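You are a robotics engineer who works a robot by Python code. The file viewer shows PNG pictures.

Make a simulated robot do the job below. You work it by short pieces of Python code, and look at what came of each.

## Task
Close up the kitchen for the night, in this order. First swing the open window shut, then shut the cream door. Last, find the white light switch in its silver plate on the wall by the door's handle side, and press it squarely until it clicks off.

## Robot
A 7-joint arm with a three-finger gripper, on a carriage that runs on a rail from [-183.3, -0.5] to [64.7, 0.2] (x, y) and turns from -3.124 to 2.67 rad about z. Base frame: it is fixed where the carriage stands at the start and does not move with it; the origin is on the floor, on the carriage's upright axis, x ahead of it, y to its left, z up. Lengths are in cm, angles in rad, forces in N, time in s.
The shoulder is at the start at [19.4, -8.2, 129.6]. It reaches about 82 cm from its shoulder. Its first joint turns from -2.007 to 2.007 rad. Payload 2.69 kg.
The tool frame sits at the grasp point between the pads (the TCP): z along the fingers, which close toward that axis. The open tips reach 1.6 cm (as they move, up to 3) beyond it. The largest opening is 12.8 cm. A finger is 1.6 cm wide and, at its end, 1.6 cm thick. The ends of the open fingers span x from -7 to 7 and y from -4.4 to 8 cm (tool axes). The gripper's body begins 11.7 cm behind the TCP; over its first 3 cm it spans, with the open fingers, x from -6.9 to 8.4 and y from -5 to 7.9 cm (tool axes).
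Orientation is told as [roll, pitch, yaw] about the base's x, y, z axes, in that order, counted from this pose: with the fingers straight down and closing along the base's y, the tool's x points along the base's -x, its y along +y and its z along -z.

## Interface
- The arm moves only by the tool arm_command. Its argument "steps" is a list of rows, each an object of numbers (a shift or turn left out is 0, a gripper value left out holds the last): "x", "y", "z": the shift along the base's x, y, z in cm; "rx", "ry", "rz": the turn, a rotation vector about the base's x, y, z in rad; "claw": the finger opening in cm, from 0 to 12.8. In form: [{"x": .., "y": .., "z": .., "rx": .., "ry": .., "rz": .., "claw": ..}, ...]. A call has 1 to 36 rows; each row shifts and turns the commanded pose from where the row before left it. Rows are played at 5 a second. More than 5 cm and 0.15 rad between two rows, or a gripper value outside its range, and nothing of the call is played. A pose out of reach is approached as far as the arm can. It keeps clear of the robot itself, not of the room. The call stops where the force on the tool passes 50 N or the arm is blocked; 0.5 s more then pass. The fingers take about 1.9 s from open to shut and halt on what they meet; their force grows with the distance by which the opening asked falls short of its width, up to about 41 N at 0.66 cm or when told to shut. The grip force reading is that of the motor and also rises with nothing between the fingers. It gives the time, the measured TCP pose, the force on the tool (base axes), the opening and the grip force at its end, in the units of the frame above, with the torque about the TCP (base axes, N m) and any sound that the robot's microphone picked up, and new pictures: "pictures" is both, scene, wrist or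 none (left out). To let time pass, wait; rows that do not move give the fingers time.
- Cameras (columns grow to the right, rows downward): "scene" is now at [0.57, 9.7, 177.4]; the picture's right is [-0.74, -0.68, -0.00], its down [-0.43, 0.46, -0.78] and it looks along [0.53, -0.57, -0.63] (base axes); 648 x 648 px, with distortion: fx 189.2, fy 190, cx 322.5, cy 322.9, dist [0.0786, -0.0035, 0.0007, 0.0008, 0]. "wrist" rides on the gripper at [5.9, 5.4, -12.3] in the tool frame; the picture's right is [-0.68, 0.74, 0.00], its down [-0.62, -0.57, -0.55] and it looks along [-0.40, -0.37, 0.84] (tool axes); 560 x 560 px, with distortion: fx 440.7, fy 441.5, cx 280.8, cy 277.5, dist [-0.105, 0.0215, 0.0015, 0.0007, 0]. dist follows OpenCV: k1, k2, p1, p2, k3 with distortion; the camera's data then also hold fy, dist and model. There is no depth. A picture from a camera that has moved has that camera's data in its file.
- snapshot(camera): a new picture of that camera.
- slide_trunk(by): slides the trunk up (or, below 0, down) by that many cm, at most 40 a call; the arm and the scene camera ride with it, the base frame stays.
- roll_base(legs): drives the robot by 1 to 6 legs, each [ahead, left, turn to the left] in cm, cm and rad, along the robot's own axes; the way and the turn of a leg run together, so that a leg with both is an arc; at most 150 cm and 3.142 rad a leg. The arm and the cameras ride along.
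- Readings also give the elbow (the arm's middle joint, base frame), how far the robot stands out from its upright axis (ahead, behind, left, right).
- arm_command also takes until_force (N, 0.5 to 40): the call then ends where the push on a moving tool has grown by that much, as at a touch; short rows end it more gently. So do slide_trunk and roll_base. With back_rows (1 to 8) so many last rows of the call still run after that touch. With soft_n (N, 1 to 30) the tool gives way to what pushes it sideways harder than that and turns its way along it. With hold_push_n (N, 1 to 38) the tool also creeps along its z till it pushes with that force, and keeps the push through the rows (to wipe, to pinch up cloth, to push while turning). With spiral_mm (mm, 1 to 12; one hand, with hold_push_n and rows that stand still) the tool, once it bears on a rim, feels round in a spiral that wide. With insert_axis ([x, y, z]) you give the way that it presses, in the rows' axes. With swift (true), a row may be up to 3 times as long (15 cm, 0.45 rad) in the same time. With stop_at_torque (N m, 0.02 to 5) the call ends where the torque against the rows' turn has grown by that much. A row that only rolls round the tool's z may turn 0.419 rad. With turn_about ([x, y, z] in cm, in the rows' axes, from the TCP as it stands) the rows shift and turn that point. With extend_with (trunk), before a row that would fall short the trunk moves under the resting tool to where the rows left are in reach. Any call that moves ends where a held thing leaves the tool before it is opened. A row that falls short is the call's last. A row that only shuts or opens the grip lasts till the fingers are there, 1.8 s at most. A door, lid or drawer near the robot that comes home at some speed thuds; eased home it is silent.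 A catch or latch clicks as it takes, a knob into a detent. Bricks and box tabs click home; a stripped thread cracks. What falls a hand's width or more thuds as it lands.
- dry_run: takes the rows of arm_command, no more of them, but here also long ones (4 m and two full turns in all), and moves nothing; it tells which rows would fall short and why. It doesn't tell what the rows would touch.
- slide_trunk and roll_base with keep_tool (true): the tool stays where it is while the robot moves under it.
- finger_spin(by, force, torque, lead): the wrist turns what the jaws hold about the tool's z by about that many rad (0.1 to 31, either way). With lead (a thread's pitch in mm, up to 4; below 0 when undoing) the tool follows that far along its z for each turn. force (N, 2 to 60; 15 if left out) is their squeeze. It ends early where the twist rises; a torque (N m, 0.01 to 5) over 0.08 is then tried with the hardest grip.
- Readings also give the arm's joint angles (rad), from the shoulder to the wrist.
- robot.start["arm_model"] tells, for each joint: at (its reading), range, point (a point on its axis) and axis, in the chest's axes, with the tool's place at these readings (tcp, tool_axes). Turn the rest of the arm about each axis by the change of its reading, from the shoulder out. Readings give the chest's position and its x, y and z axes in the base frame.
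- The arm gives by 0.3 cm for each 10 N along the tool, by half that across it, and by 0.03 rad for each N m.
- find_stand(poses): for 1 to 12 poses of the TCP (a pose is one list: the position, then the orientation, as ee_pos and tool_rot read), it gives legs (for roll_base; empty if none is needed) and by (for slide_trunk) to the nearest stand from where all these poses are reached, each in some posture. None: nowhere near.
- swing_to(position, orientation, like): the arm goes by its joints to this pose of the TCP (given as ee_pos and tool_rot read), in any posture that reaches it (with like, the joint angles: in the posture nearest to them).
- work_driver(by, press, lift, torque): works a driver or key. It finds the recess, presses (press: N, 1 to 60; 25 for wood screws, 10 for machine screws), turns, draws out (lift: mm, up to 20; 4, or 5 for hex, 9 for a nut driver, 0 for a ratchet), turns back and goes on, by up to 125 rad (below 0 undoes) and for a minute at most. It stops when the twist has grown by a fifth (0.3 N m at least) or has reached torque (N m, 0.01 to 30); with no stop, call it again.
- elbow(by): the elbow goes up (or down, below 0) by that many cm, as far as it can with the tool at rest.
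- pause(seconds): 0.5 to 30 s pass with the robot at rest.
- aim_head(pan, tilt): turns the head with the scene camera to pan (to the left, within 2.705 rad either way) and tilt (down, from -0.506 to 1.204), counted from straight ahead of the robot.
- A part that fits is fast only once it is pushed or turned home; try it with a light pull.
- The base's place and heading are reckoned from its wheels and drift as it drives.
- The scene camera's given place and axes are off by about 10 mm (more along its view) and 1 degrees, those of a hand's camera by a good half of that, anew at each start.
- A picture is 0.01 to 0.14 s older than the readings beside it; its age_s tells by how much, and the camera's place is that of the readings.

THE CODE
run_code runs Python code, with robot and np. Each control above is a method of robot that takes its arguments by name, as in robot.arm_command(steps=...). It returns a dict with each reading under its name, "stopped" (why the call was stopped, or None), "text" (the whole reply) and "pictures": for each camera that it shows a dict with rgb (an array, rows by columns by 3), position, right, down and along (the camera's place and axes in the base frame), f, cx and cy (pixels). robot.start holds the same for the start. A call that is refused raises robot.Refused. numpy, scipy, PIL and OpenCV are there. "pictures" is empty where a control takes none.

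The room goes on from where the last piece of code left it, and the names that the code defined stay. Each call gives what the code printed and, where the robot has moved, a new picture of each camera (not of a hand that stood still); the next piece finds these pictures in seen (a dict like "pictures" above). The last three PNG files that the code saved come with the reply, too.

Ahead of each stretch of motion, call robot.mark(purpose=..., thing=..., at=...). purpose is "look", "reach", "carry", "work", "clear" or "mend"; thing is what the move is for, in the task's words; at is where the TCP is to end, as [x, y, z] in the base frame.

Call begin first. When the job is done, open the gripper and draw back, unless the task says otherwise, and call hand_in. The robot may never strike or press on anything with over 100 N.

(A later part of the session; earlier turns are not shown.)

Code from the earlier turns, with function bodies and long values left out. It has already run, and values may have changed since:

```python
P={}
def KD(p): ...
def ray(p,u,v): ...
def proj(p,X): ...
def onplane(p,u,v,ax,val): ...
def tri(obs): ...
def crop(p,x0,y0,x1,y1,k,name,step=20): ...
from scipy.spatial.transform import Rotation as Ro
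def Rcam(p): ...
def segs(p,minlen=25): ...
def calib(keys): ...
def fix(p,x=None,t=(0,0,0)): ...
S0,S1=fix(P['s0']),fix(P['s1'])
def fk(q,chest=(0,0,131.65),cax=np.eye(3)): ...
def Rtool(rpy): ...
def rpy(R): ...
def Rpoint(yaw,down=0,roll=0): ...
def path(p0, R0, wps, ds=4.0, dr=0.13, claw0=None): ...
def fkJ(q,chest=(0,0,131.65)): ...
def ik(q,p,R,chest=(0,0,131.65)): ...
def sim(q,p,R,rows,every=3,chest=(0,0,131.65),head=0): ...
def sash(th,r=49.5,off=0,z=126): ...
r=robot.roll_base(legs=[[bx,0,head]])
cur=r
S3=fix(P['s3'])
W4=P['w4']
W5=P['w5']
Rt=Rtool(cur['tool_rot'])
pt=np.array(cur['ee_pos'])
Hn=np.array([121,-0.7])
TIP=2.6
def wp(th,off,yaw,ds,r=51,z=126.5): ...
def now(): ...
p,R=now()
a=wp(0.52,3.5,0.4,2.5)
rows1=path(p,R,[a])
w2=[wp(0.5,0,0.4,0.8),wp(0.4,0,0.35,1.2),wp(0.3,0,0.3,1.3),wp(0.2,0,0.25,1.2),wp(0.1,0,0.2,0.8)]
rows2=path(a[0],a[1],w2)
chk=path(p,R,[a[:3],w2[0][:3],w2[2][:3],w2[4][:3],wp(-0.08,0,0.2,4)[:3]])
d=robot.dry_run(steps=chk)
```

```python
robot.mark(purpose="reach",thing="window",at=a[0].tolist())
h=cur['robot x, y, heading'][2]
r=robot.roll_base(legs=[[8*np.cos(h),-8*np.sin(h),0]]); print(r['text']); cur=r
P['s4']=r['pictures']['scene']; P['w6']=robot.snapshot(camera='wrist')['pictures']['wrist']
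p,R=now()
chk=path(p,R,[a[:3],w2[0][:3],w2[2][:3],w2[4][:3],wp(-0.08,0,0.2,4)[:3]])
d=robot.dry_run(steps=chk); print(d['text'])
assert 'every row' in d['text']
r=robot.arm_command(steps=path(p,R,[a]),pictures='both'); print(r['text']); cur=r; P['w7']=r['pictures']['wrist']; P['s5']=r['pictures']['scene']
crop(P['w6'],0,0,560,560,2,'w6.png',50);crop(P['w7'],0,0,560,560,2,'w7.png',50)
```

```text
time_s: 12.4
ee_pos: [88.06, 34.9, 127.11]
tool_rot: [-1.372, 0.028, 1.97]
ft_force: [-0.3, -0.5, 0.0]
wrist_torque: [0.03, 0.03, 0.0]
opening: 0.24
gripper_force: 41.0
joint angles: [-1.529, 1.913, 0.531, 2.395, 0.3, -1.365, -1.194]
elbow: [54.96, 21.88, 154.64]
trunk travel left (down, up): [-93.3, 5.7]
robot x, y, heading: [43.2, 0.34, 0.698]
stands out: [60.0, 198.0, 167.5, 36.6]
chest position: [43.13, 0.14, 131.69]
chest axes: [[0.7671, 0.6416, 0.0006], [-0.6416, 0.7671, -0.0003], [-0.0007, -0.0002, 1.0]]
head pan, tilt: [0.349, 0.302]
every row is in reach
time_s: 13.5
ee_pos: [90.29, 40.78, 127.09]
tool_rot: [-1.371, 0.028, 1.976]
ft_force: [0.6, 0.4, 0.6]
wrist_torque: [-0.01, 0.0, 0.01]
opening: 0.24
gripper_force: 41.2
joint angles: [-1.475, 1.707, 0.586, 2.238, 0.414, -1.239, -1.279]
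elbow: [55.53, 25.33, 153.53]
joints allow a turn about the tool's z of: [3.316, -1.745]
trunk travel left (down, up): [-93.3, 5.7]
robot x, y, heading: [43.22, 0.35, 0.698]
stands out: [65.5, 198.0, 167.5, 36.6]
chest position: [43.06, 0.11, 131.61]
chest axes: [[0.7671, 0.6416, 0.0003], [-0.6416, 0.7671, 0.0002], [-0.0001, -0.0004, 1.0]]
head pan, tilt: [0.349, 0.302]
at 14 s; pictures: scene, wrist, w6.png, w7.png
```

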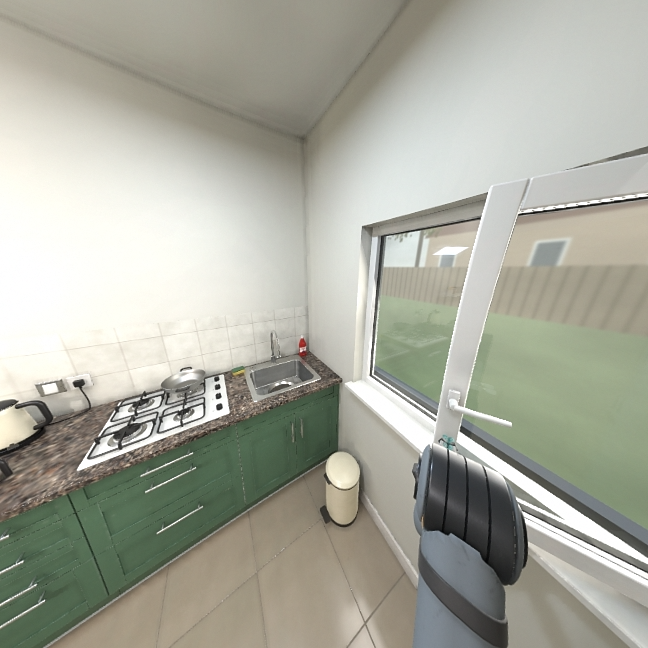

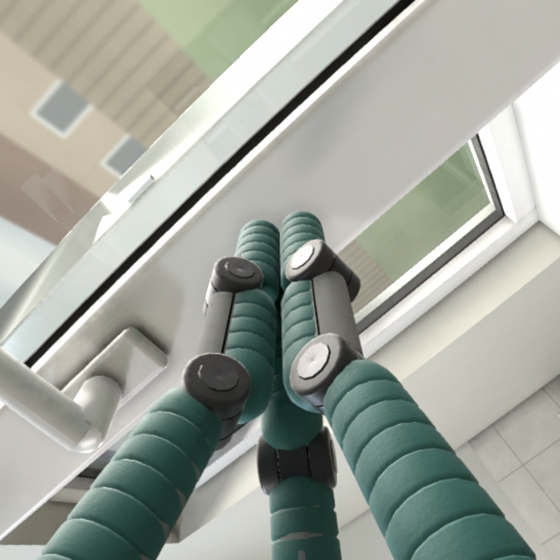

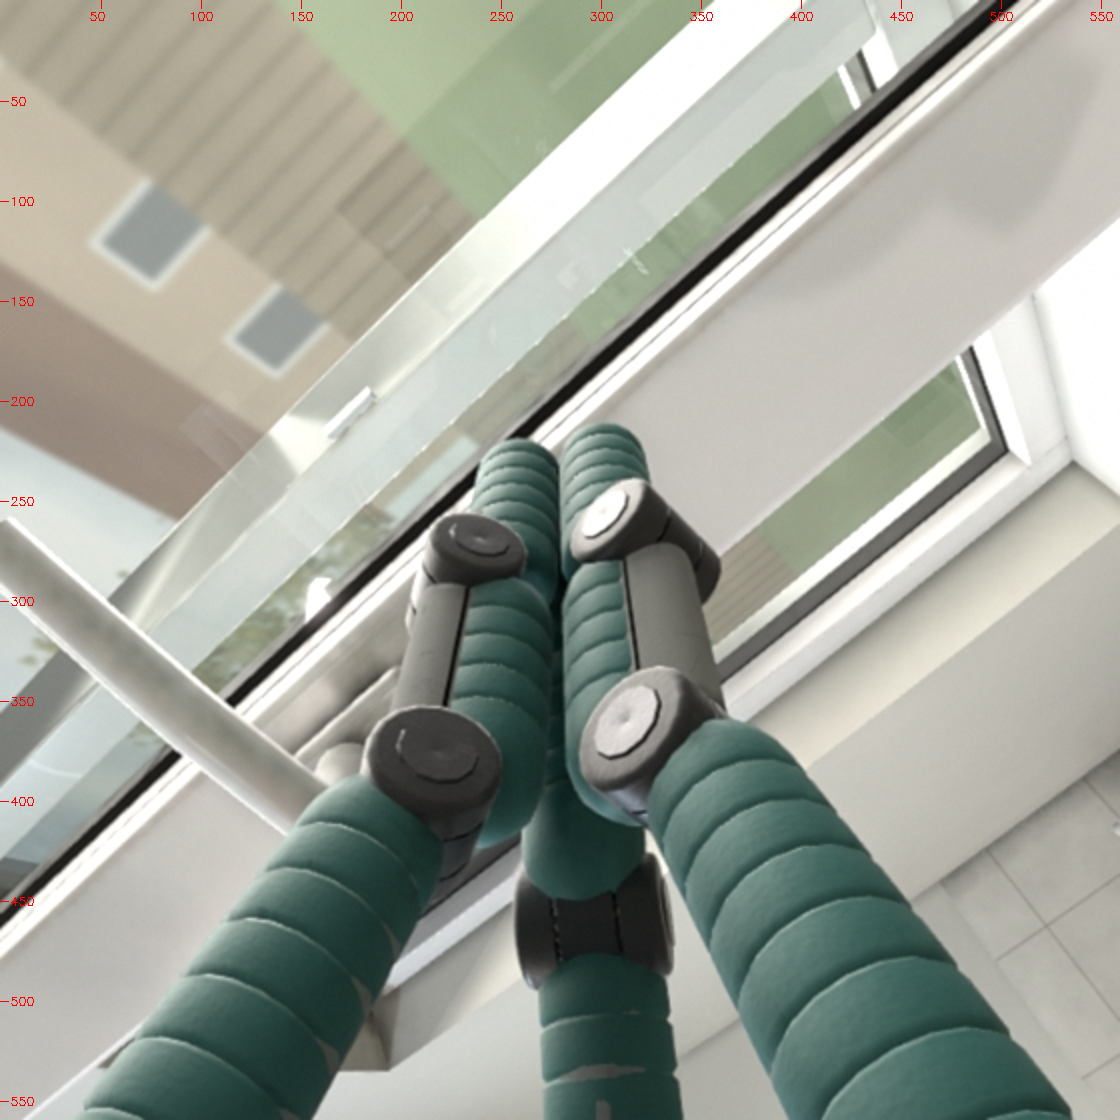

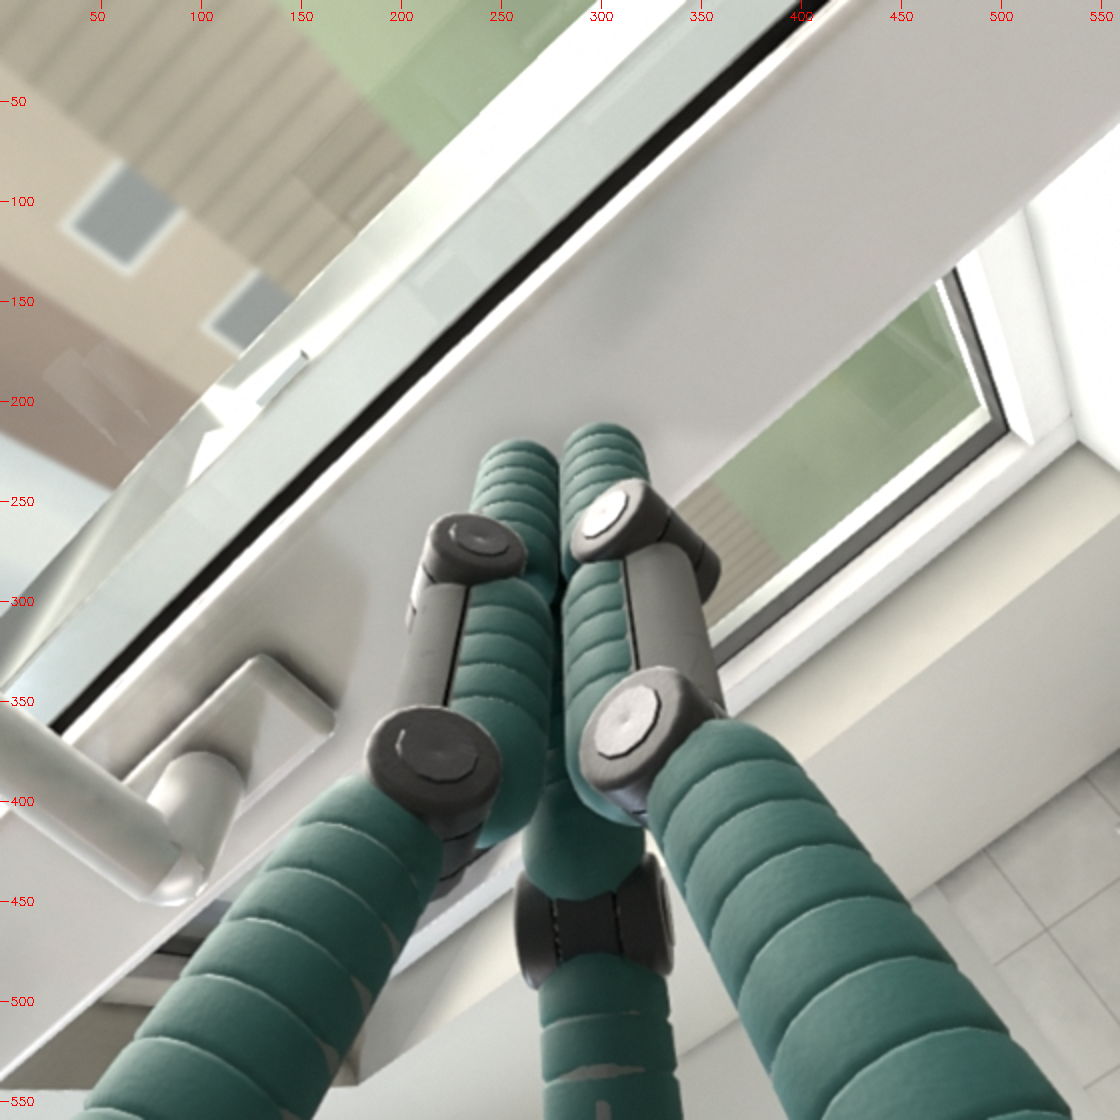

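```python
W7=P['w7']
A=tri([(W5,171,255),(W7,128,329)]);B=tri([(W5,195,281),(W7,166,366)]);print(A,B)
m=(A[0]+B[0])/2; rr=np.linalg.norm(m[:2]-Hn); print(m,rr,np.arctan2(Hn[0]-m[0],m[1]-Hn[1]))
assert abs(rr-51)<1.2
p,R=now()
w2=[wp(0.49,0,0.4,0.7),wp(0.4,0,0.35,1.2),wp(0.3,0,0.3,1.3),wp(0.2,0,0.25,1.2),wp(0.1,0,0.18,0.8)]
rows2=path(p,R,w2)
robot.mark(purpose="work",thing="window",at=wp(0,0,0.15,1)[0].tolist())
r=robot.arm_command(steps=rows2,pictures='both'); print(r['text']); cur=r; P['w8']=r['pictures']['wrist']; P['s6']=r['pictures']['scene']
crop(P['s6'],340,130,648,490,3,'c6.png',20)
```

```text
(array([ 96.06,  42.69, 135.4 ]), [np.float64(0.08891495582036893), np.float64(0.08891495582036214)]) (array([ 94.71,  45.01, 135.59]), [np.float64(0.06861188349851434), np.float64(0.06861188349853191)])
[ 95.39  43.85 135.49] 51.388580899278324 0.5217645211605689
time_s: 19.3
ee_pos: [113.46, 49.77, 126.84]
tool_rot: [-1.369, 0.028, 1.756]
ft_force: [-0.2, 0.0, 0.5]
wrist_torque: [0.06, 0.01, 0.0]
opening: 0.24
gripper_force: 40.8
joint angles: [-0.815, 0.927, 0.965, 1.321, 0.909, -0.728, -1.946]
elbow: [69.7, 34.01, 145.07]
joints allow a turn about the tool's z of: [6.283, -1.047]
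trunk travel left (down, up): [-93.3, 5.7]
robot x, y, heading: [43.22, 0.34, 0.698]
stands out: [89.1, 198.0, 167.5, 36.6]
chest position: [43.06, 0.16, 131.61]
chest axes: [[0.7671, 0.6415, 0.0001], [-0.6415, 0.7671, -0.0002], [-0.0002, 0.0001, 1.0]]
head pan, tilt: [0.349, 0.302]
at 19 s; pictures: scene, wrist, c6.png
```

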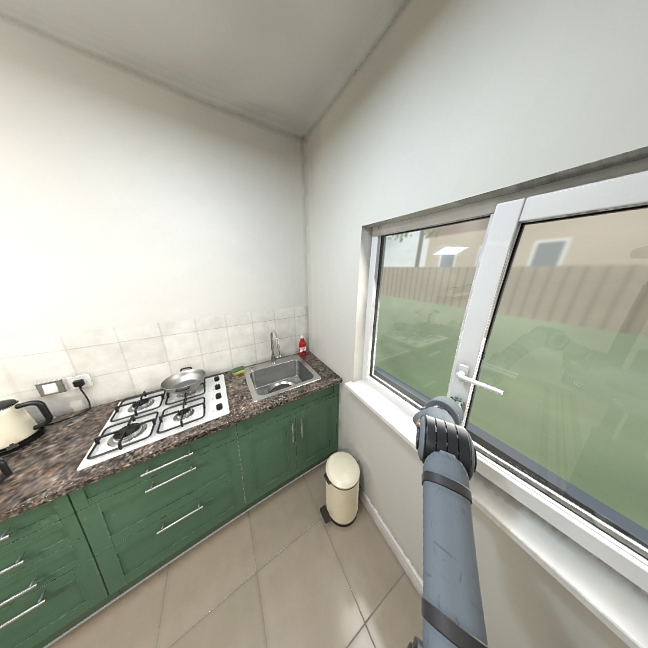

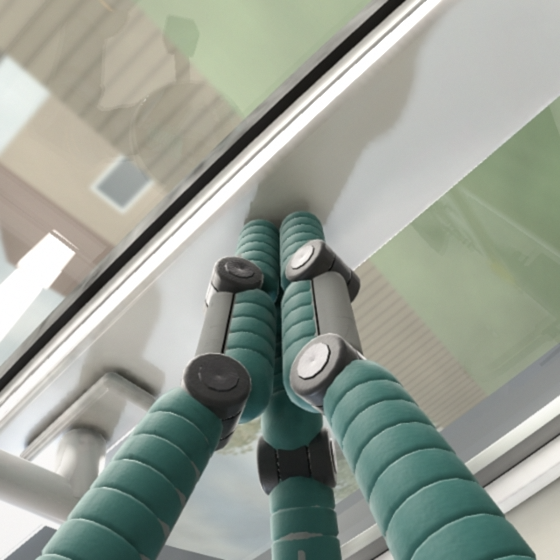

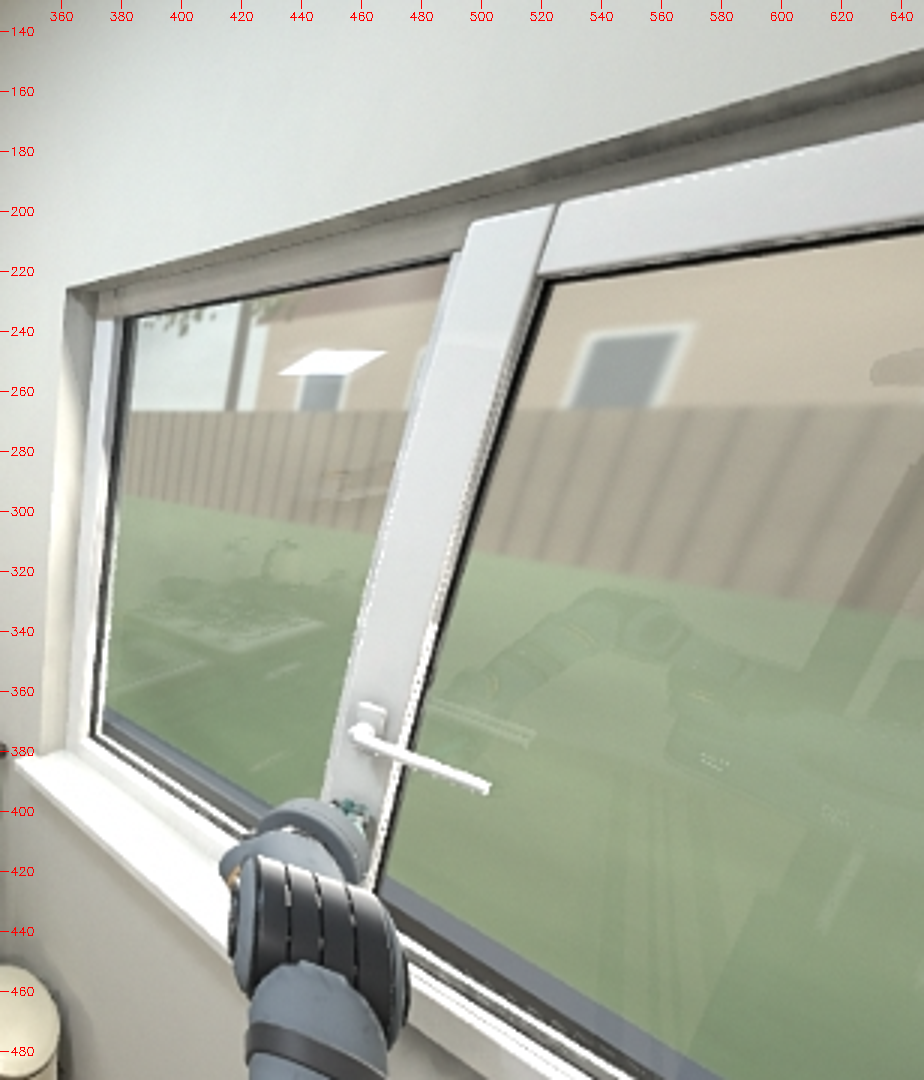

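```python
rows=[dict(x=0.45,y=0.02) for _ in range(8)]+[dict(x=0.25) for _ in range(22)]
r=robot.arm_command(steps=rows,until_force=14,pictures='both'); print(r['text']); cur=r; P['w9']=r['pictures']['wrist']; P['s7']=r['pictures']['scene']
crop(P['s7'],340,130,648,600,3,'c7.png',20)
```

```text
time_s: 23.8
ee_pos: [118.83, 49.83, 126.9]
tool_rot: [-1.373, 0.028, 1.748]
ft_force: [-6.6, -2.0, 1.6]
wrist_torque: [-0.01, -0.08, -0.17]
opening: 0.24
gripper_force: 40.6
joint angles: [-0.611, 0.73, 1.058, 1.117, 0.998, -0.637, -2.107]
elbow: [74.02, 33.49, 142.48]
joints allow a turn about the tool's z of: [6.283, -0.873]
trunk travel left (down, up): [-93.3, 5.7]
robot x, y, heading: [43.22, 0.34, 0.698]
stands out: [93.3, 198.0, 167.5, 36.6]
chest position: [42.91, -0.03, 131.52]
chest axes: [[0.7671, 0.6415, 0.0013], [-0.6415, 0.7671, -0.0003], [-0.0012, -0.0006, 1.0]]
head pan, tilt: [0.349, 0.302]
stopped in row 20: the force on the tool changed by as much as was asked; the commanded pose now lies on the row's line, as far along as the tool got
at 24 s; pictures: scene, wrist, c7.png
```

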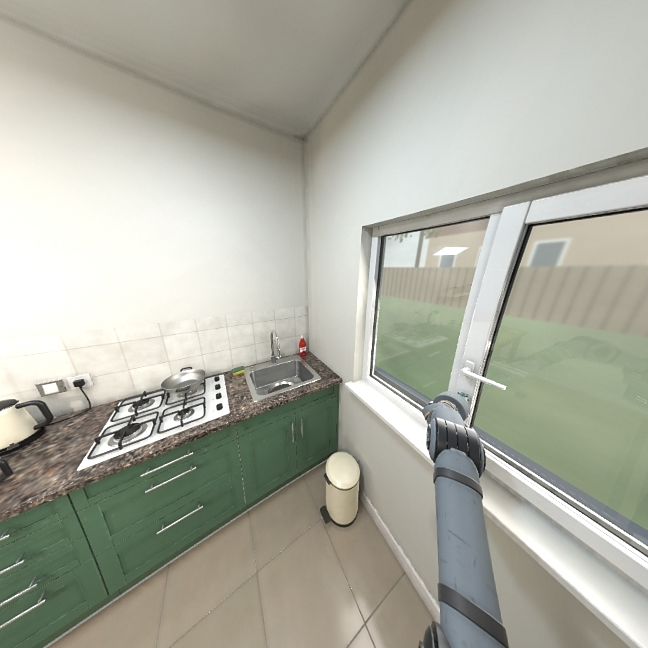

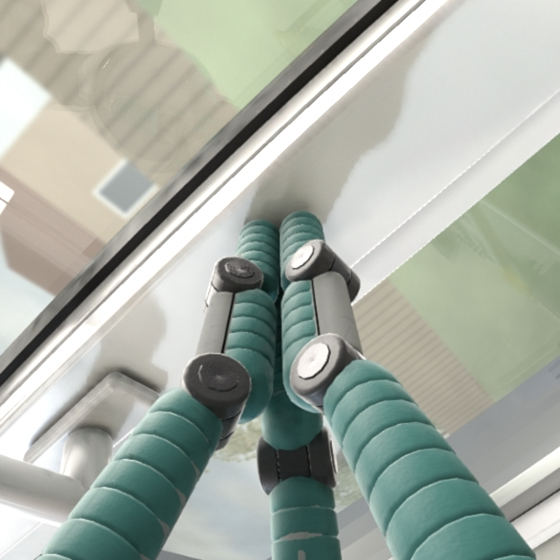

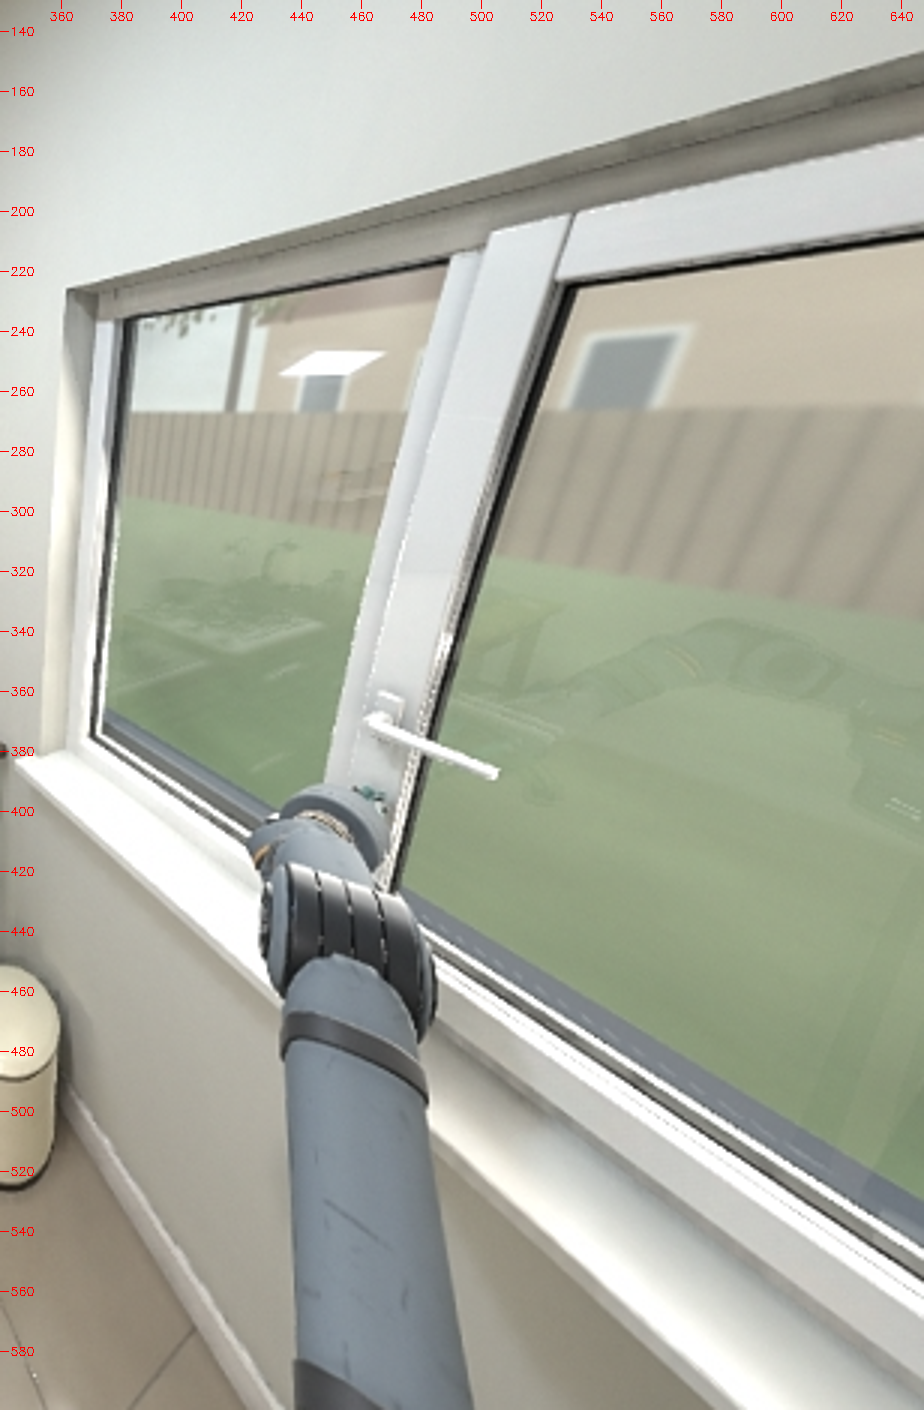

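```python
for k in ('s6','s7'):
    p_=fix(P[k]);R_=Rcam(p_);print(k)
    for n,ang,px in segs(p_,30):
        N=R_@n
        if min(px[0],px[2])>345 and abs(N[2])>0.2:
            d=np.cross(N,[0,0,1]); d*=np.sign(d[1]); az=np.degrees(np.arctan2(-d[0],d[1]))
            if abs(az)<12: print('  ',np.round(px),round(ang,2),round(az,2))
```

```text
s6
   [590. 509. 511. 462.] 0.15 5.68
   [477. 224. 385. 238.] 0.33 -0.72
   [589. 518. 466. 442.] 0.27 5.7
   [490. 449. 462. 432.] 0.08 1.97
   [599. 224. 508. 232.] 0.19 5.77
   [417. 408. 367. 374.] 0.25 0.05
   [419. 403. 373. 373.] 0.22 -0.53
   [370. 374. 416. 404.] 0.23 -0.16
   [495. 456. 552. 489.] 0.13 6.01
   [503. 229. 599. 220.] 0.2 9.3
   [377. 237. 481. 221.] 0.37 -0.33
   [463. 436. 495. 455.] 0.09 5.94
   [361. 227. 594. 174.] 0.63 0.14
   [596. 193. 509. 208.] 0.18 6.43
   [552. 490. 590. 513.] 0.07 5.38
   [452. 374. 488. 388.] 0.12 8.23
   [466. 448. 588. 527.] 0.27 5.43
   [464. 459. 586. 542.] 0.27 5.92
   [460. 482. 576. 582.] 0.26 0.1
   [564. 489. 590. 506.] 0.04 0.51
   [503. 450. 530. 467.] 0.07 0.56
   [458. 423. 502. 450.] 0.13 -0.24
   [535. 471. 563. 489.] 0.06 0.15
   [410. 551. 374. 500.] 0.15 -0.02
   [459. 487. 568. 583.] 0.24 -0.14
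   [375. 370. 422. 400.] 0.23 -0.07
   [588. 522. 548. 497.] 0.07 6.1
   [547. 495. 588. 520.] 0.07 5.81
   [475. 235. 432. 239.] 0.14 -0.01
   [595. 183. 523. 198.] 0.14 1.11
   [504. 470. 467. 446.] 0.1 5.29
   [482. 209. 449. 215.] 0.1 3.59
   [461. 416. 592. 494.] 0.31 -0.17
   [546. 496. 515. 476.] 0.07 5.72
   [375. 364. 426. 395.] 0.25 -0.25
   [526. 507. 487. 482.] 0.09 11.1
   [562. 186. 595. 179.] 0.06 0.99
   [398. 406. 366. 382.] 0.17 -0.27
   [406. 386. 377. 369.] 0.14 1.01
   [420. 223. 384. 230.] 0.15 -0.15
s7
   [590. 516. 472. 438.] 0.26 -0.23
   [599. 226. 515. 234.] 0.17 -0.31
   [476. 225. 385. 238.] 0.33 -0.42
   [417. 408. 367. 374.] 0.25 -0.09
   [420. 404. 373. 373.] 0.23 -0.5
   [591. 507. 468. 429.] 0.28 -0.47
   [478. 438. 574. 500.] 0.22 -0.47
   [371. 374. 418. 405.] 0.23 0.0
   [507. 231. 599. 222.] 0.19 3.29
   [391. 235. 464. 224.] 0.27 0.31
   [454. 369. 492. 384.] 0.13 0.87
   [370. 226. 594. 174.] 0.6 0.09
   [596. 197. 514. 211.] 0.17 1.06
   [468. 489. 577. 582.] 0.23 -0.4
   [474. 446. 589. 525.] 0.25 -0.5
   [472. 457. 586. 539.] 0.25 -0.05
   [420. 566. 392. 525.] 0.11 -0.86
   [391. 525. 367. 491.] 0.11 -0.76
   [469. 495. 568. 583.] 0.21 -0.21
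   [374. 370. 422. 400.] 0.23 -0.08
   [399. 550. 420. 580.] 0.07 1.67
   [402. 544. 423. 574.] 0.07 -0.3
   [474. 235. 431. 240.] 0.14 0.63
   [588. 520. 535. 484.] 0.1 -0.03
   [595. 184. 559. 191.] 0.06 -2.35
   [557. 497. 589. 518.] 0.05 -0.16
   [501. 205. 461. 214.] 0.11 -5.33
   [450. 215. 419. 222.] 0.11 -7.43
   [465. 419. 580. 488.] 0.28 -0.17
   [499. 485. 470. 462.] 0.08 0.06
   [386. 371. 428. 396.] 0.19 -0.16
   [405. 411. 377. 390.] 0.14 -1.28
   [535. 510. 508. 489.] 0.06 -1.5
   [419. 224. 384. 231.] 0.15 0.78
at 24 s; pictures: none, as the robot has not moved
```

```python
W3=P['w3'];W1=P['w1']
print('switch corner',onplane(S0,624,412,1,-71),onplane(S0,648,402,1,-71),onplane(S0,648,423,1,-71))
for uv in [(168,0),(238,146),(270,212)]: print('door bottom w3',uv,onplane(W3,*uv,2,0.8))
print('tile',onplane(W3,318,67,2,0),onplane(W1,408,105,2,0),onplane(W3,417,185,2,0))
print('corner',onplane(W3,381,314,2,0),onplane(W3,560,203,2,0))
print('door top', onplane(S0,358.5,60,2,198.8),onplane(S0,400,36,2,198.8),onplane(S0,456,0,2,198.8))
for y in (-40,-42,-44): print('free edge',y,onplane(S0,648,264,1,y),onplane(S0,401,491,1,y),onplane(S0,458,436,1,y))
crop(P['s0'],590,370,648,450,10,'sw0.png',10)
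```

```text
switch corner [-41.11 -71.   119.42] [-41.28 -71.   125.2 ] [-44.87 -71.   119.07]
door bottom w3 (168, 0) [ -1.92 -46.25   0.8 ]
door bottom w3 (238, 146) [ 36.66 -60.14   0.8 ]
door bottom w3 (270, 212) [ 58.05 -67.67   0.8 ]
tile [ 36.07 -29.36   0.  ] [ 36.31 -29.4    0.  ] [ 81.88 -28.61   0.  ]
corner [114.87 -65.91  -0.  ] [117.95   3.2   -0.  ]
door top [ 59.62 -71.78 198.8 ] [ 44.09 -66.91 198.8 ] [ 30.32 -61.77 198.8 ]
free edge -40 [-13.05 -40.   165.05] [-12.81 -40.    36.36] [-13.62 -40.   108.34]
free edge -42 [-13.59 -42.   164.56] [-13.35 -42.    30.69] [-14.2  -42.   105.57]
free edge -44 [-14.14 -44.   164.06] [-13.89 -44.    25.01] [-14.77 -44.   102.79]
at 24 s; pictures: sw0.png
```

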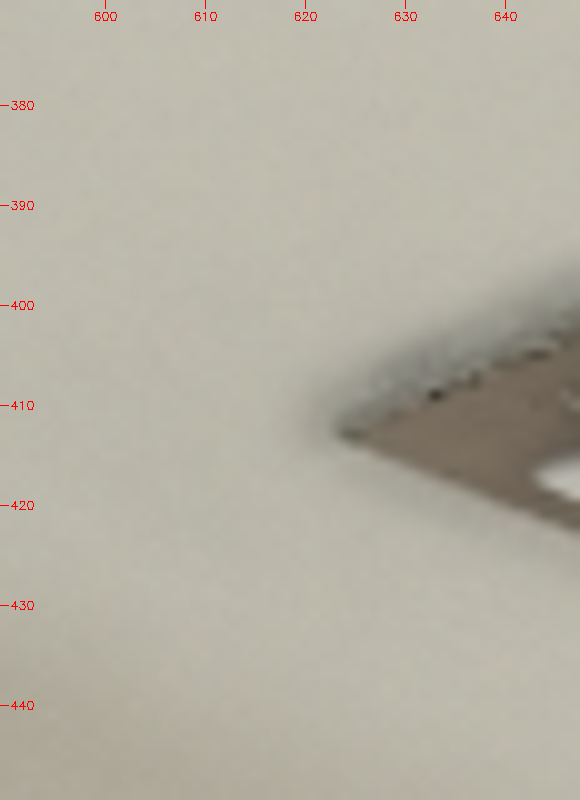

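```python
p,R=now()
Rb=Rpoint(0.1,0.2,-1.6)
rows=path(p,R,[(p+[-3,-0.3,0],R,0,1.5),((89,35,126),Rb,0,4)])
d=robot.dry_run(steps=rows); print(len(rows),d['text'])
assert 'every row' in d['text']
robot.mark(purpose="clear",thing="window",at=[89,35,126])
r=robot.arm_command(steps=rows,pictures='both'); print(r['text']); cur=r; P['s8']=r['pictures']['scene']
def azs(k,f=lambda px:True):
    p_=fix(P[k]);R_=Rcam(p_)
    for n,ang,px in segs(p_,30):
        N=R_@n
        if f(px) and abs(N[2])>0.2 and ang>0.15:
            d=np.cross(N,[0,0,1]); d*=np.sign(d[1]); az=np.degrees(np.arctan2(-d[0],d[1]))
            if abs(az)<12: print('  ',np.round(px),round(ang,2),round(az,2))
azs('s8',lambda px:min(px[0],px[2])>430)
crop(P['s8'],340,130,648,600,3,'c8.png',20)
```

```text
12 every row is in reach
time_s: 27.3
ee_pos: [89.19, 34.92, 126.03]
tool_rot: [-1.367, 0.033, 1.684]
ft_force: [-0.3, 0.0, 0.4]
wrist_torque: [0.03, 0.0, 0.01]
opening: 0.24
gripper_force: 41.1
joint angles: [-1.524, 1.644, 0.6, 2.281, 0.888, -1.342, -1.358]
elbow: [54.34, 26.76, 153.31]
joints allow a turn about the tool's z of: [2.094, -1.745]
trunk travel left (down, up): [-93.3, 5.7]
robot x, y, heading: [43.22, 0.34, 0.698]
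stands out: [61.0, 198.0, 167.5, 36.6]
chest position: [43.13, 0.1, 131.51]
chest axes: [[0.7671, 0.6416, 0.0002], [-0.6416, 0.7671, 0.0], [-0.0001, -0.0001, 1.0]]
head pan, tilt: [0.349, 0.302]
   [589. 515. 458. 429.] 0.31 -0.22
   [599. 225. 515. 233.] 0.17 -0.23
   [591. 507. 463. 426.] 0.3 -0.43
   [491. 446. 565. 494.] 0.17 -0.55
   [508. 231. 599. 221.] 0.19 3.15
   [596. 196. 512. 210.] 0.17 1.18
   [480. 500. 577. 582.] 0.2 0.36
   [454. 433. 589. 524.] 0.32 0.02
   [466. 452. 586. 539.] 0.27 -0.12
   [481. 505. 568. 583.] 0.18 -0.19
   [465. 419. 581. 488.] 0.28 -0.24
at 27 s; pictures: scene, wrist, c8.png
```

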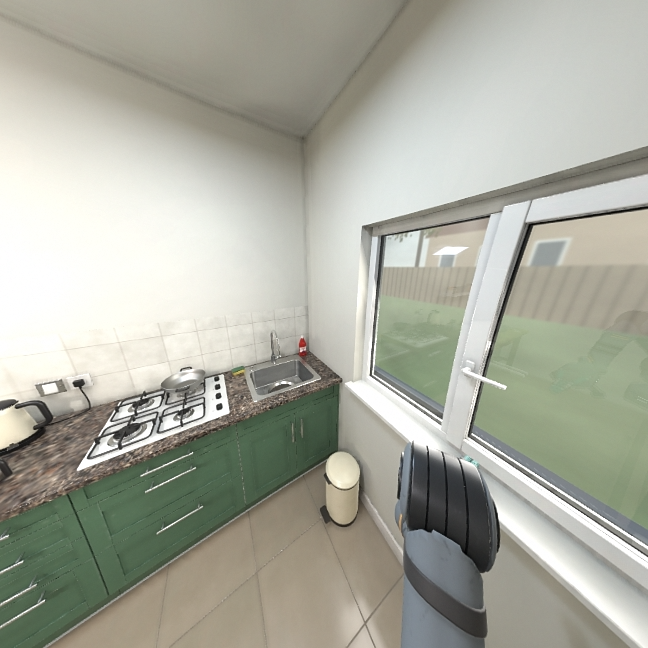

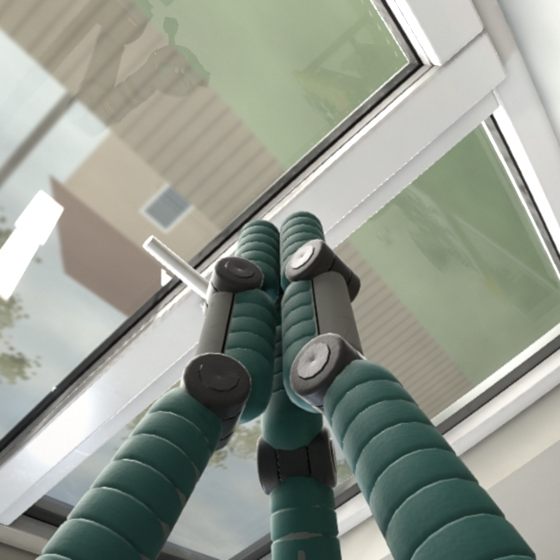

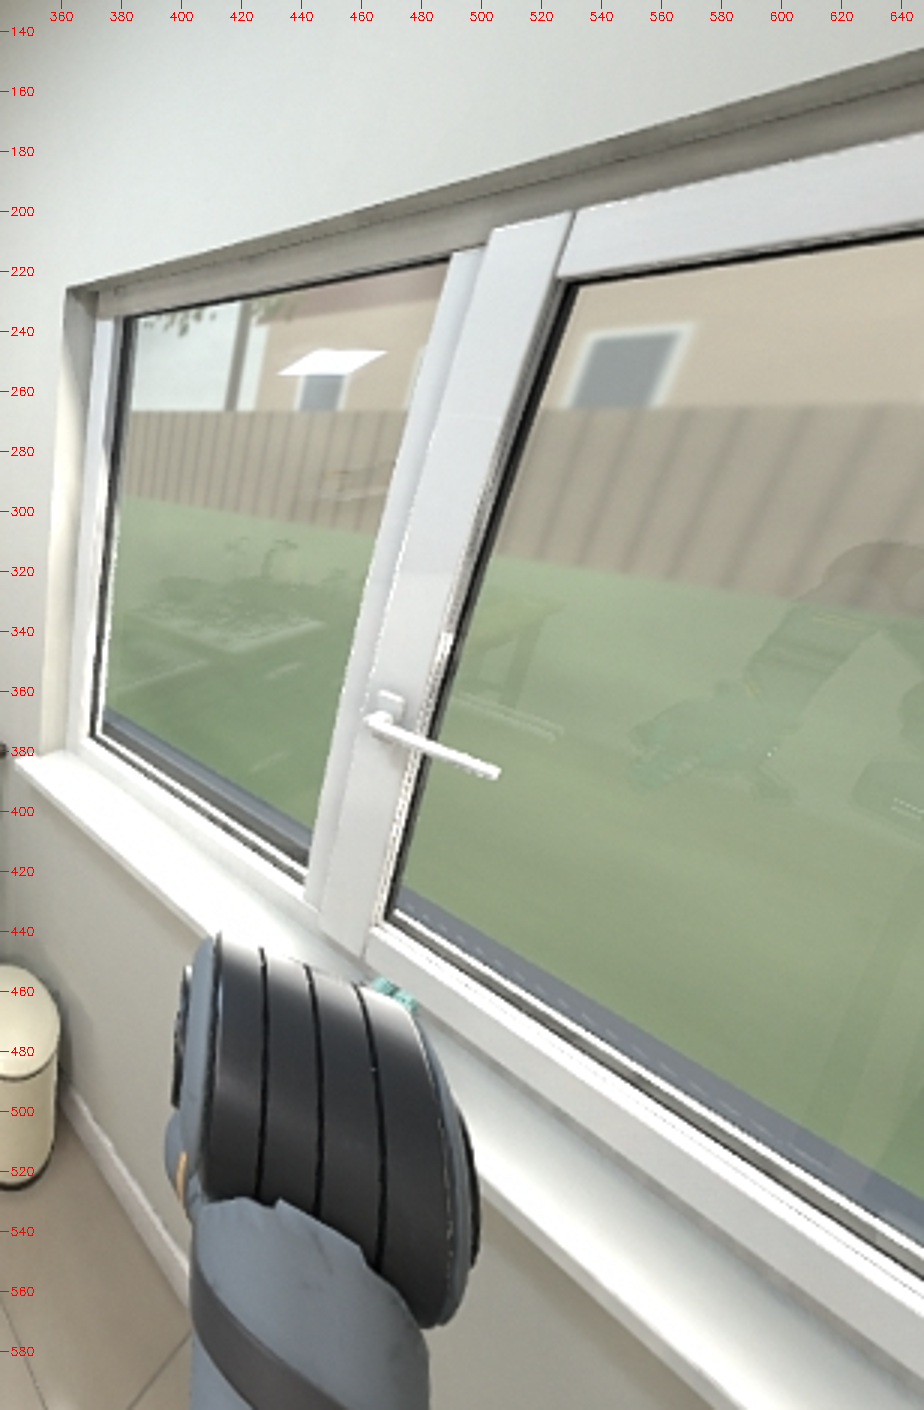

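```python
HD=np.array([59,-70.5])
def door(th,r=71,off=0,z=124): return np.array([HD[0]-r*np.cos(th)+off*np.sin(th),HD[1]+r*np.sin(th)+off*np.cos(th),z])
def dwp(th,off,yaw,ds,r=71,z=124):
    R=Rpoint(yaw,0.2,-1.6); return (door(th,r,off,z)-TIP*R[:,2],R,0,ds)
q0=np.array(cur['joint angles'])
for bx,head in ((-44,-0.6),(-52,-0.6)):
    c=np.array([bx,0,131.6]);H=Ro.from_euler('z',head).as_matrix()
    pts,T,_=fkJ(q0,(0,0,0)); p=H@pts[7]+c; R=H@T
    print(bx,head,p,R[:,2])
    Rs=Rpoint(-np.pi/2,0,-1.6)
    rows=path(p,R,[dwp(0.35,3,-1.45,4),dwp(0.17,0,-1.5,4),dwp(0,0,-1.55,4),dwp(0,8,-1.55,4),((-45.5,-62,123.5),Rs,0,4),((-45.5,-68,123.5),Rs,0,4)])
    sim(q0,p,R,rows,every=2,chest=c,head=head)
```

```text
-44 -0.6 [  2.08 -35.12 126.04] [ 0.36 -0.91 -0.2 ]
0 [ -1.24 -36.42 125.41] q [-1.53  1.7   0.62  2.3   0.93 -1.39 -1.32] el [-15.6   -4.33 153.  ] wr [ -9.46 -10.25 131.03] 0.0
2 [ -6.37 -39.99 124.55] q [-1.48  1.74  0.66  2.28  1.   -1.42 -1.31] el [-15.82  -6.67 152.22] wr [-10.5  -12.86 130.11] 0.0
4 [ -8.87 -45.05 124.52] q [-1.36  1.77  0.68  2.22  0.88 -1.36 -1.34] el [-16.62 -10.04 151.79] wr [-11.73 -17.76 130.07] 0.0
6 [-10.51 -51.62 124.52] q [-1.2   1.75  0.72  2.09  0.72 -1.24 -1.38] el [-17.29 -14.23 150.91] wr [-12.82 -24.28 130.07] 0.0
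8 [-11.4  -58.42 124.52] q [-1.02  1.66  0.78  1.91  0.62 -1.1  -1.44] el [-17.38 -18.46 149.54] wr [-13.1  -31.03 130.07] 0.0
10 [-11.95 -66.22 124.52] q [-0.81  1.51  0.87  1.68  0.57 -0.93 -1.54] el [-17.18 -23.47 147.46] wr [-12.92 -38.8  130.07] 0.0
12 [-12.05 -65.57 124.52] q [-0.83  1.52  0.86  1.7   0.61 -0.95 -1.55] el [-17.01 -23.   147.6 ] wr [-12.63 -38.13 130.07] 0.0
14 [-12.19 -59.95 124.51] q [-0.99  1.64  0.81  1.86  0.67 -1.09 -1.48] el [-17.14 -19.38 148.95] wr [-12.75 -32.48 129.86] 0.0
16 [-16.48 -60.03 124.38] q [-1.01  1.76  0.82  1.91  0.56 -1.19 -1.37] el [-19.62 -20.04 148.59] wr [-16.93 -32.36 128.68] 0.0
18 [-24.71 -60.23 124.13] q [-0.98  1.97  0.84  1.96  0.33 -1.31 -1.22] el [-24.86 -21.27 148.13] wr [-25.05 -32.42 127.38] 0.0
20 [-34.13 -60.6  123.85] q [-0.88  2.15  0.89  1.93  0.07 -1.4  -1.1 ] el [-31.19 -22.4  146.99] wr [-34.36 -32.68 126.03] 0.0
22 [-41.98 -61.16 123.61] q [-0.75  2.25  0.96  1.82 -0.15 -1.44 -0.99] el [-36.28 -23.1  145.22] wr [-42.1  -33.18 124.73] 0.0
24 [-45.49 -61.95 123.5 ] q [-0.68  2.26  1.02  1.71 -0.22 -1.47 -0.93] el [-38.41 -23.75 143.59] wr [-45.5  -33.95 123.56] 0.0
26 [-45.5 -68.  123.5] q [-0.55  2.08  1.09  1.5  -0.26 -1.32 -0.92] el [-37.61 -27.21 141.64] wr [-45.51 -40.   123.49] 0.0
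-52 -0.6 [ -5.92 -35.12 126.04] [ 0.36 -0.91 -0.2 ]
0 [ -6.25 -37.21 125.22] q [-1.48  1.58  0.66  2.19  1.03 -1.34 -1.41] el [-21.46  -4.36 152.15] wr [-13.78 -10.82 130.83] 0.0
2 [ -7.29 -42.1  124.52] q [-1.37  1.49  0.74  2.03  1.19 -1.3  -1.51] el [-19.28  -7.04 150.49] wr [-10.46 -14.84 130.07] 0.0
4 [ -9.21 -48.13 124.52] q [-1.24  1.51  0.76  1.96  1.04 -1.22 -1.53] el [-19.99 -11.14 149.96] wr [-11.83 -20.81 130.07] 0.0
6 [-10.96 -54.62 124.52] q [-1.09  1.48  0.8   1.85  0.91 -1.12 -1.57] el [-20.62 -15.48 149.02] wr [-13.02 -27.26 130.07] 0.0
8 [-11.69 -62.22 124.52] q [-0.88  1.37  0.88  1.66  0.85 -0.98 -1.67] el [-20.6  -20.52 147.23] wr [-13.06 -34.81 130.07] 0.0
10 [-12.05 -67.9  124.52] q [-0.72  1.24  0.95  1.49  0.86 -0.87 -1.77] el [-20.42 -24.42 145.5 ] wr [-12.69 -40.47 130.07] 0.0
12 [-12.05 -61.37 124.52] q [-0.91  1.38  0.87  1.67  0.91 -1.   -1.68] el [-20.35 -19.89 147.35] wr [-12.63 -33.93 130.07] 0.0
14 [-13.54 -59.97 124.47] q [-0.97  1.45  0.87  1.73  0.88 -1.08 -1.6 ] el [-21.07 -19.11 147.47] wr [-14.04 -32.4  129.33] 0.0
16 [-20.07 -60.11 124.27] q [-1.01  1.65  0.86  1.83  0.7  -1.19 -1.43] el [-24.78 -19.88 147.59] wr [-20.47 -32.37 128.07] 0.0
18 [-29.26 -60.39 123.99] q [-1.01  1.89  0.87  1.92  0.46 -1.33 -1.26] el [-30.53 -21.28 147.42] wr [-29.55 -32.52 126.73] 0.0
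20 [-38.32 -60.85 123.72] q [-0.94  2.09  0.91  1.92  0.21 -1.43 -1.13] el [-36.63 -22.62 146.51] wr [-38.49 -32.9  125.39] 0.0
22 [-44.42 -61.52 123.53] q [-0.85  2.18  0.96  1.86  0.05 -1.48 -1.05] el [-40.74 -23.49 145.12] wr [-44.49 -33.52 124.13] 0.0
24 [-45.5  -64.01 123.5 ] q [-0.78  2.13  1.01  1.75  0.02 -1.45 -1.04] el [-41.16 -24.96 143.85] wr [-45.51 -36.01 123.49] 0.0
25 [-45.5 -68.  123.5] q [-0.68  2.01  1.06  1.61 -0.02 -1.33 -1.05] el [-40.72 -27.14 142.65] wr [-45.51 -40.   123.49] 0.0
at 27 s; pictures: none, as the robot has not moved
```

```python
x0,y0,h0=cur['robot x, y, heading']; tx,th_=-52,-0.56
dth=th_-h0
V=np.array([[np.sin(dth),-(1-np.cos(dth))],[1-np.cos(dth),np.sin(dth)]])/dth
D=np.array([[np.cos(h0),np.sin(h0)],[-np.sin(h0),np.cos(h0)]])@np.array([tx-x0,-0.15-y0])
v=np.linalg.solve(V,D); print(v,dth)
robot.mark(purpose="reach",thing="cream door",at=[-5,-33,126])
r=robot.roll_base(legs=[[float(v[0]),float(v[1]),float(dth)]]); print(r['text']); cur=r; P['s9']=r['pictures']['scene']
robot.mark(purpose="look",thing="cream door and light switch",at=cur['ee_pos'])
r=robot.aim_head(pan=-0.75,tilt=0.5); cur=r; P['s10']=r['pictures']['scene']
crop(P['s10'],0,0,648,648,2,'s10.png',50)
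```

```text
[-101.6    6.5] -1.258
time_s: 32.7
ee_pos: [-4.66, -32.82, 125.95]
tool_rot: [-1.366, 0.034, 0.441]
ft_force: [0.1, -0.1, -0.3]
wrist_torque: [0.0, 0.01, -0.04]
opening: 0.24
gripper_force: 40.7
joint angles: [-1.524, 1.644, 0.6, 2.279, 0.89, -1.342, -1.358]
elbow: [-23.76, -1.75, 153.38]
trunk travel left (down, up): [-93.3, 5.7]
robot x, y, heading: [-52.3, -0.49, -0.548]
stands out: [124.1, 135.7, 82.7, 89.8]
chest position: [-52.45, -0.19, 131.56]
chest axes: [[0.8537, -0.5208, -0.0006], [0.5208, 0.8537, -0.0003], [0.0007, -0.0001, 1.0]]
head pan, tilt: [0.349, 0.302]
cut short: leg 1
at 34 s; pictures: scene, wrist, s10.png
```

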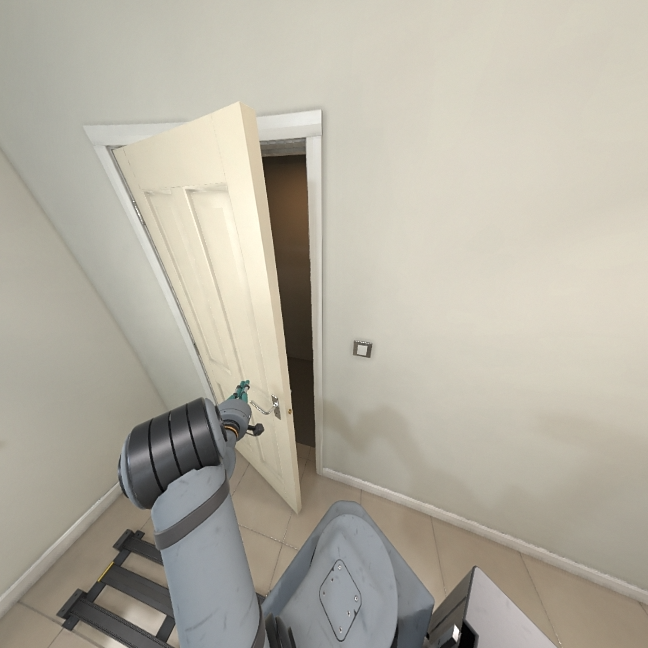

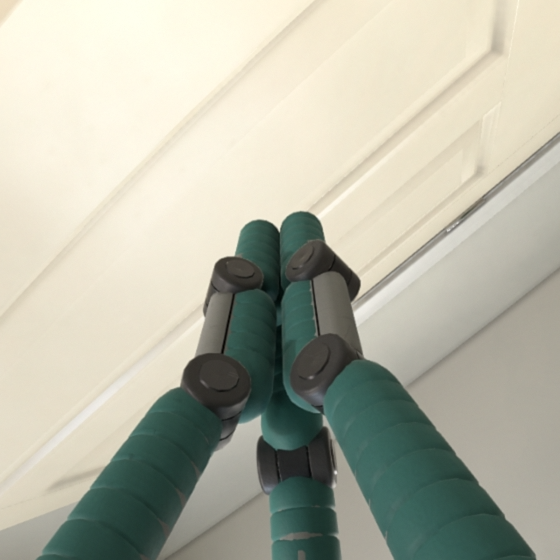

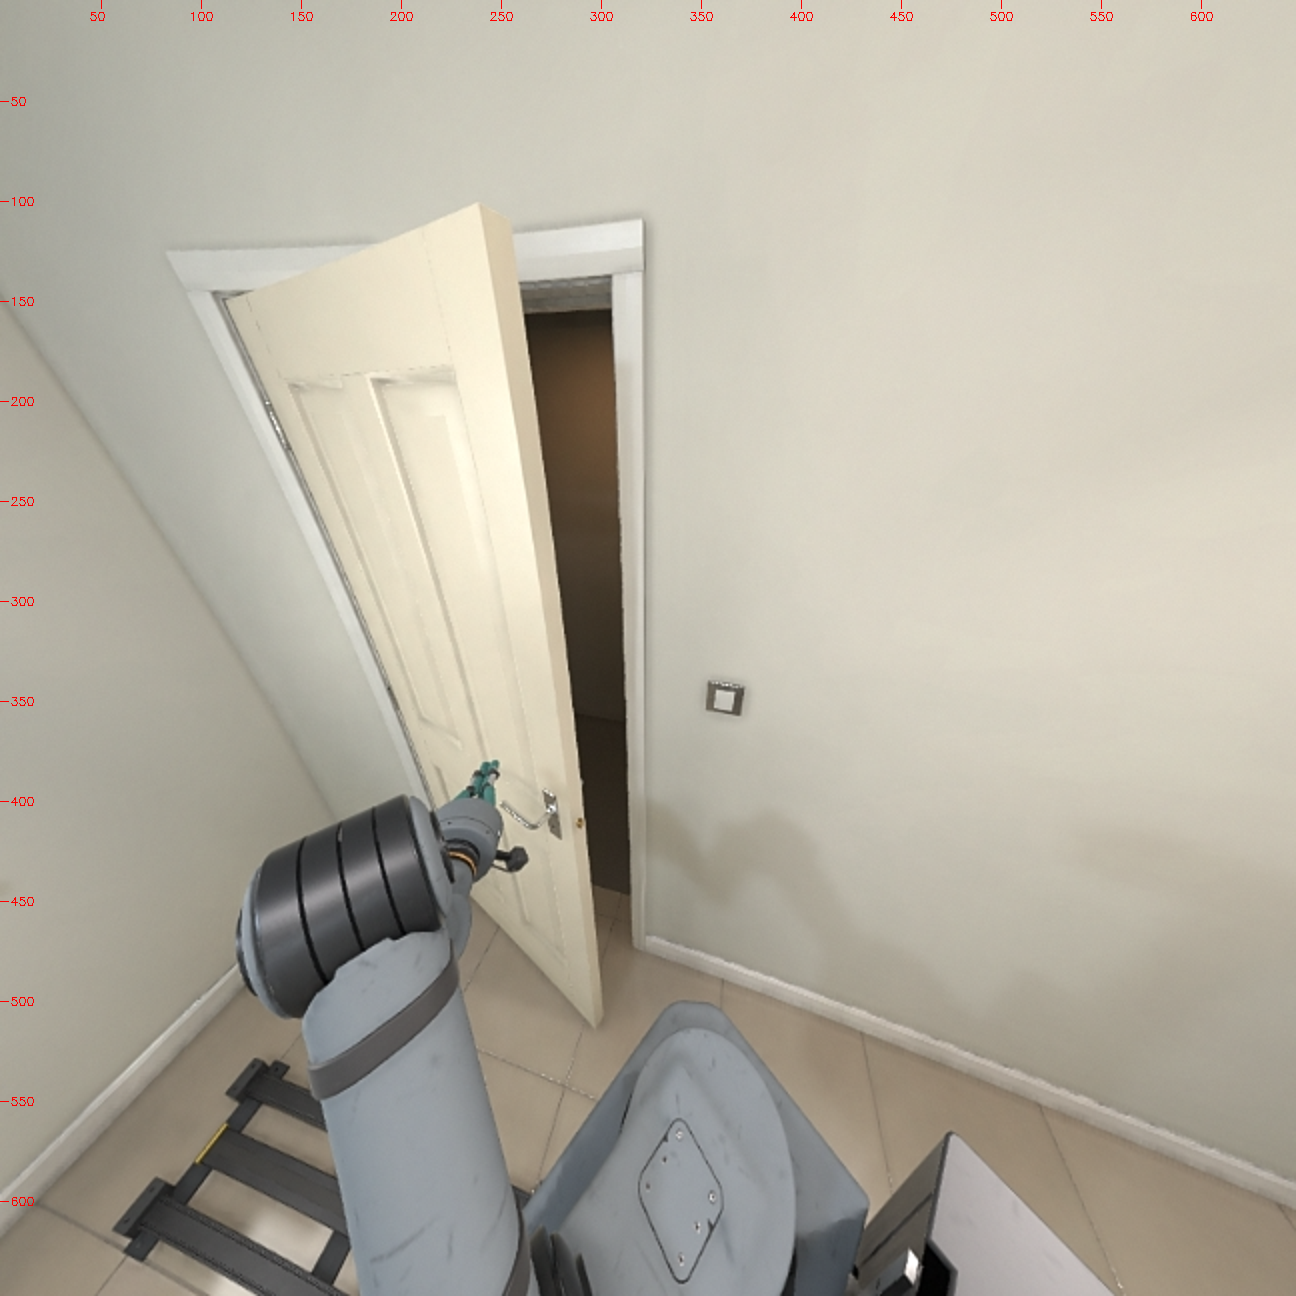

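```python
cal=calib(['s0','s1','s3','s8','s9','s10'])
S0,S1,S10=fix(P['s0']),fix(P['s1']),fix(P['s10'])
print('door free bottom',onplane(S10,297,514,2,0.8))
print('skirt',onplane(S10,361,490,2,0),onplane(S10,431,516,2,0),onplane(S10,521,553,2,0))
print('arch TL',tri([(S10,83,125.5),(S0,340.5,27.5)]))
print('door top hinge',tri([(S10,112.5,150),(S0,358.5,60)]))
print('latch',tri([(S10,290,411),(S0,458,436.5)]))
print('switch corner',tri([(S10,352.5,354),(S0,624,412.5)]))
print('plate',tri([(S10,280.5,419),(S0,434,434.5)]))
print('free top',onplane(S10,239,101,2,198.8))
p,R=now(); print('tip proj',proj(S10,p+R[:,2]*TIP),proj(P['s10'],p+R[:,2]*TIP))
crop(P['s10'],220,320,390,440,7,'c10.png',10)
```

```text
478 [-0.14  0.45  0.22 -0.05] 0.0023287970482076797 0.004147821521445718
door free bottom [-14.29 -44.54   0.8 ]
skirt [-55.22 -68.62   0.  ] [-100.91  -68.9     0.  ] [-146.57  -68.59    0.  ]
arch TL (array([ 66.43, -70.78, 204.67]), [np.float64(0.11348841032560622), np.float64(0.1134884103256319)])
door top hinge (array([ 59.83, -71.99, 198.68]), [np.float64(0.15231377497247156), np.float64(0.1523137749724369)])
latch (array([-15.61, -46.76,  98.87]), [np.float64(0.09710265901566553), np.float64(0.09710265901567414)])
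switch corner (array([-40.84, -70.38, 119.73]), [np.float64(0.004478628027044808), np.float64(0.004478628027042689)])
plate (array([-10.2 , -46.22,  91.76]), [np.float64(0.2463874193392231), np.float64(0.24638741933918595)])
free top [-13.91 -45.68 198.8 ]
tip proj [[241.93 382.7 ]] [[243.48 382.69]]
at 34 s; pictures: c10.png
```

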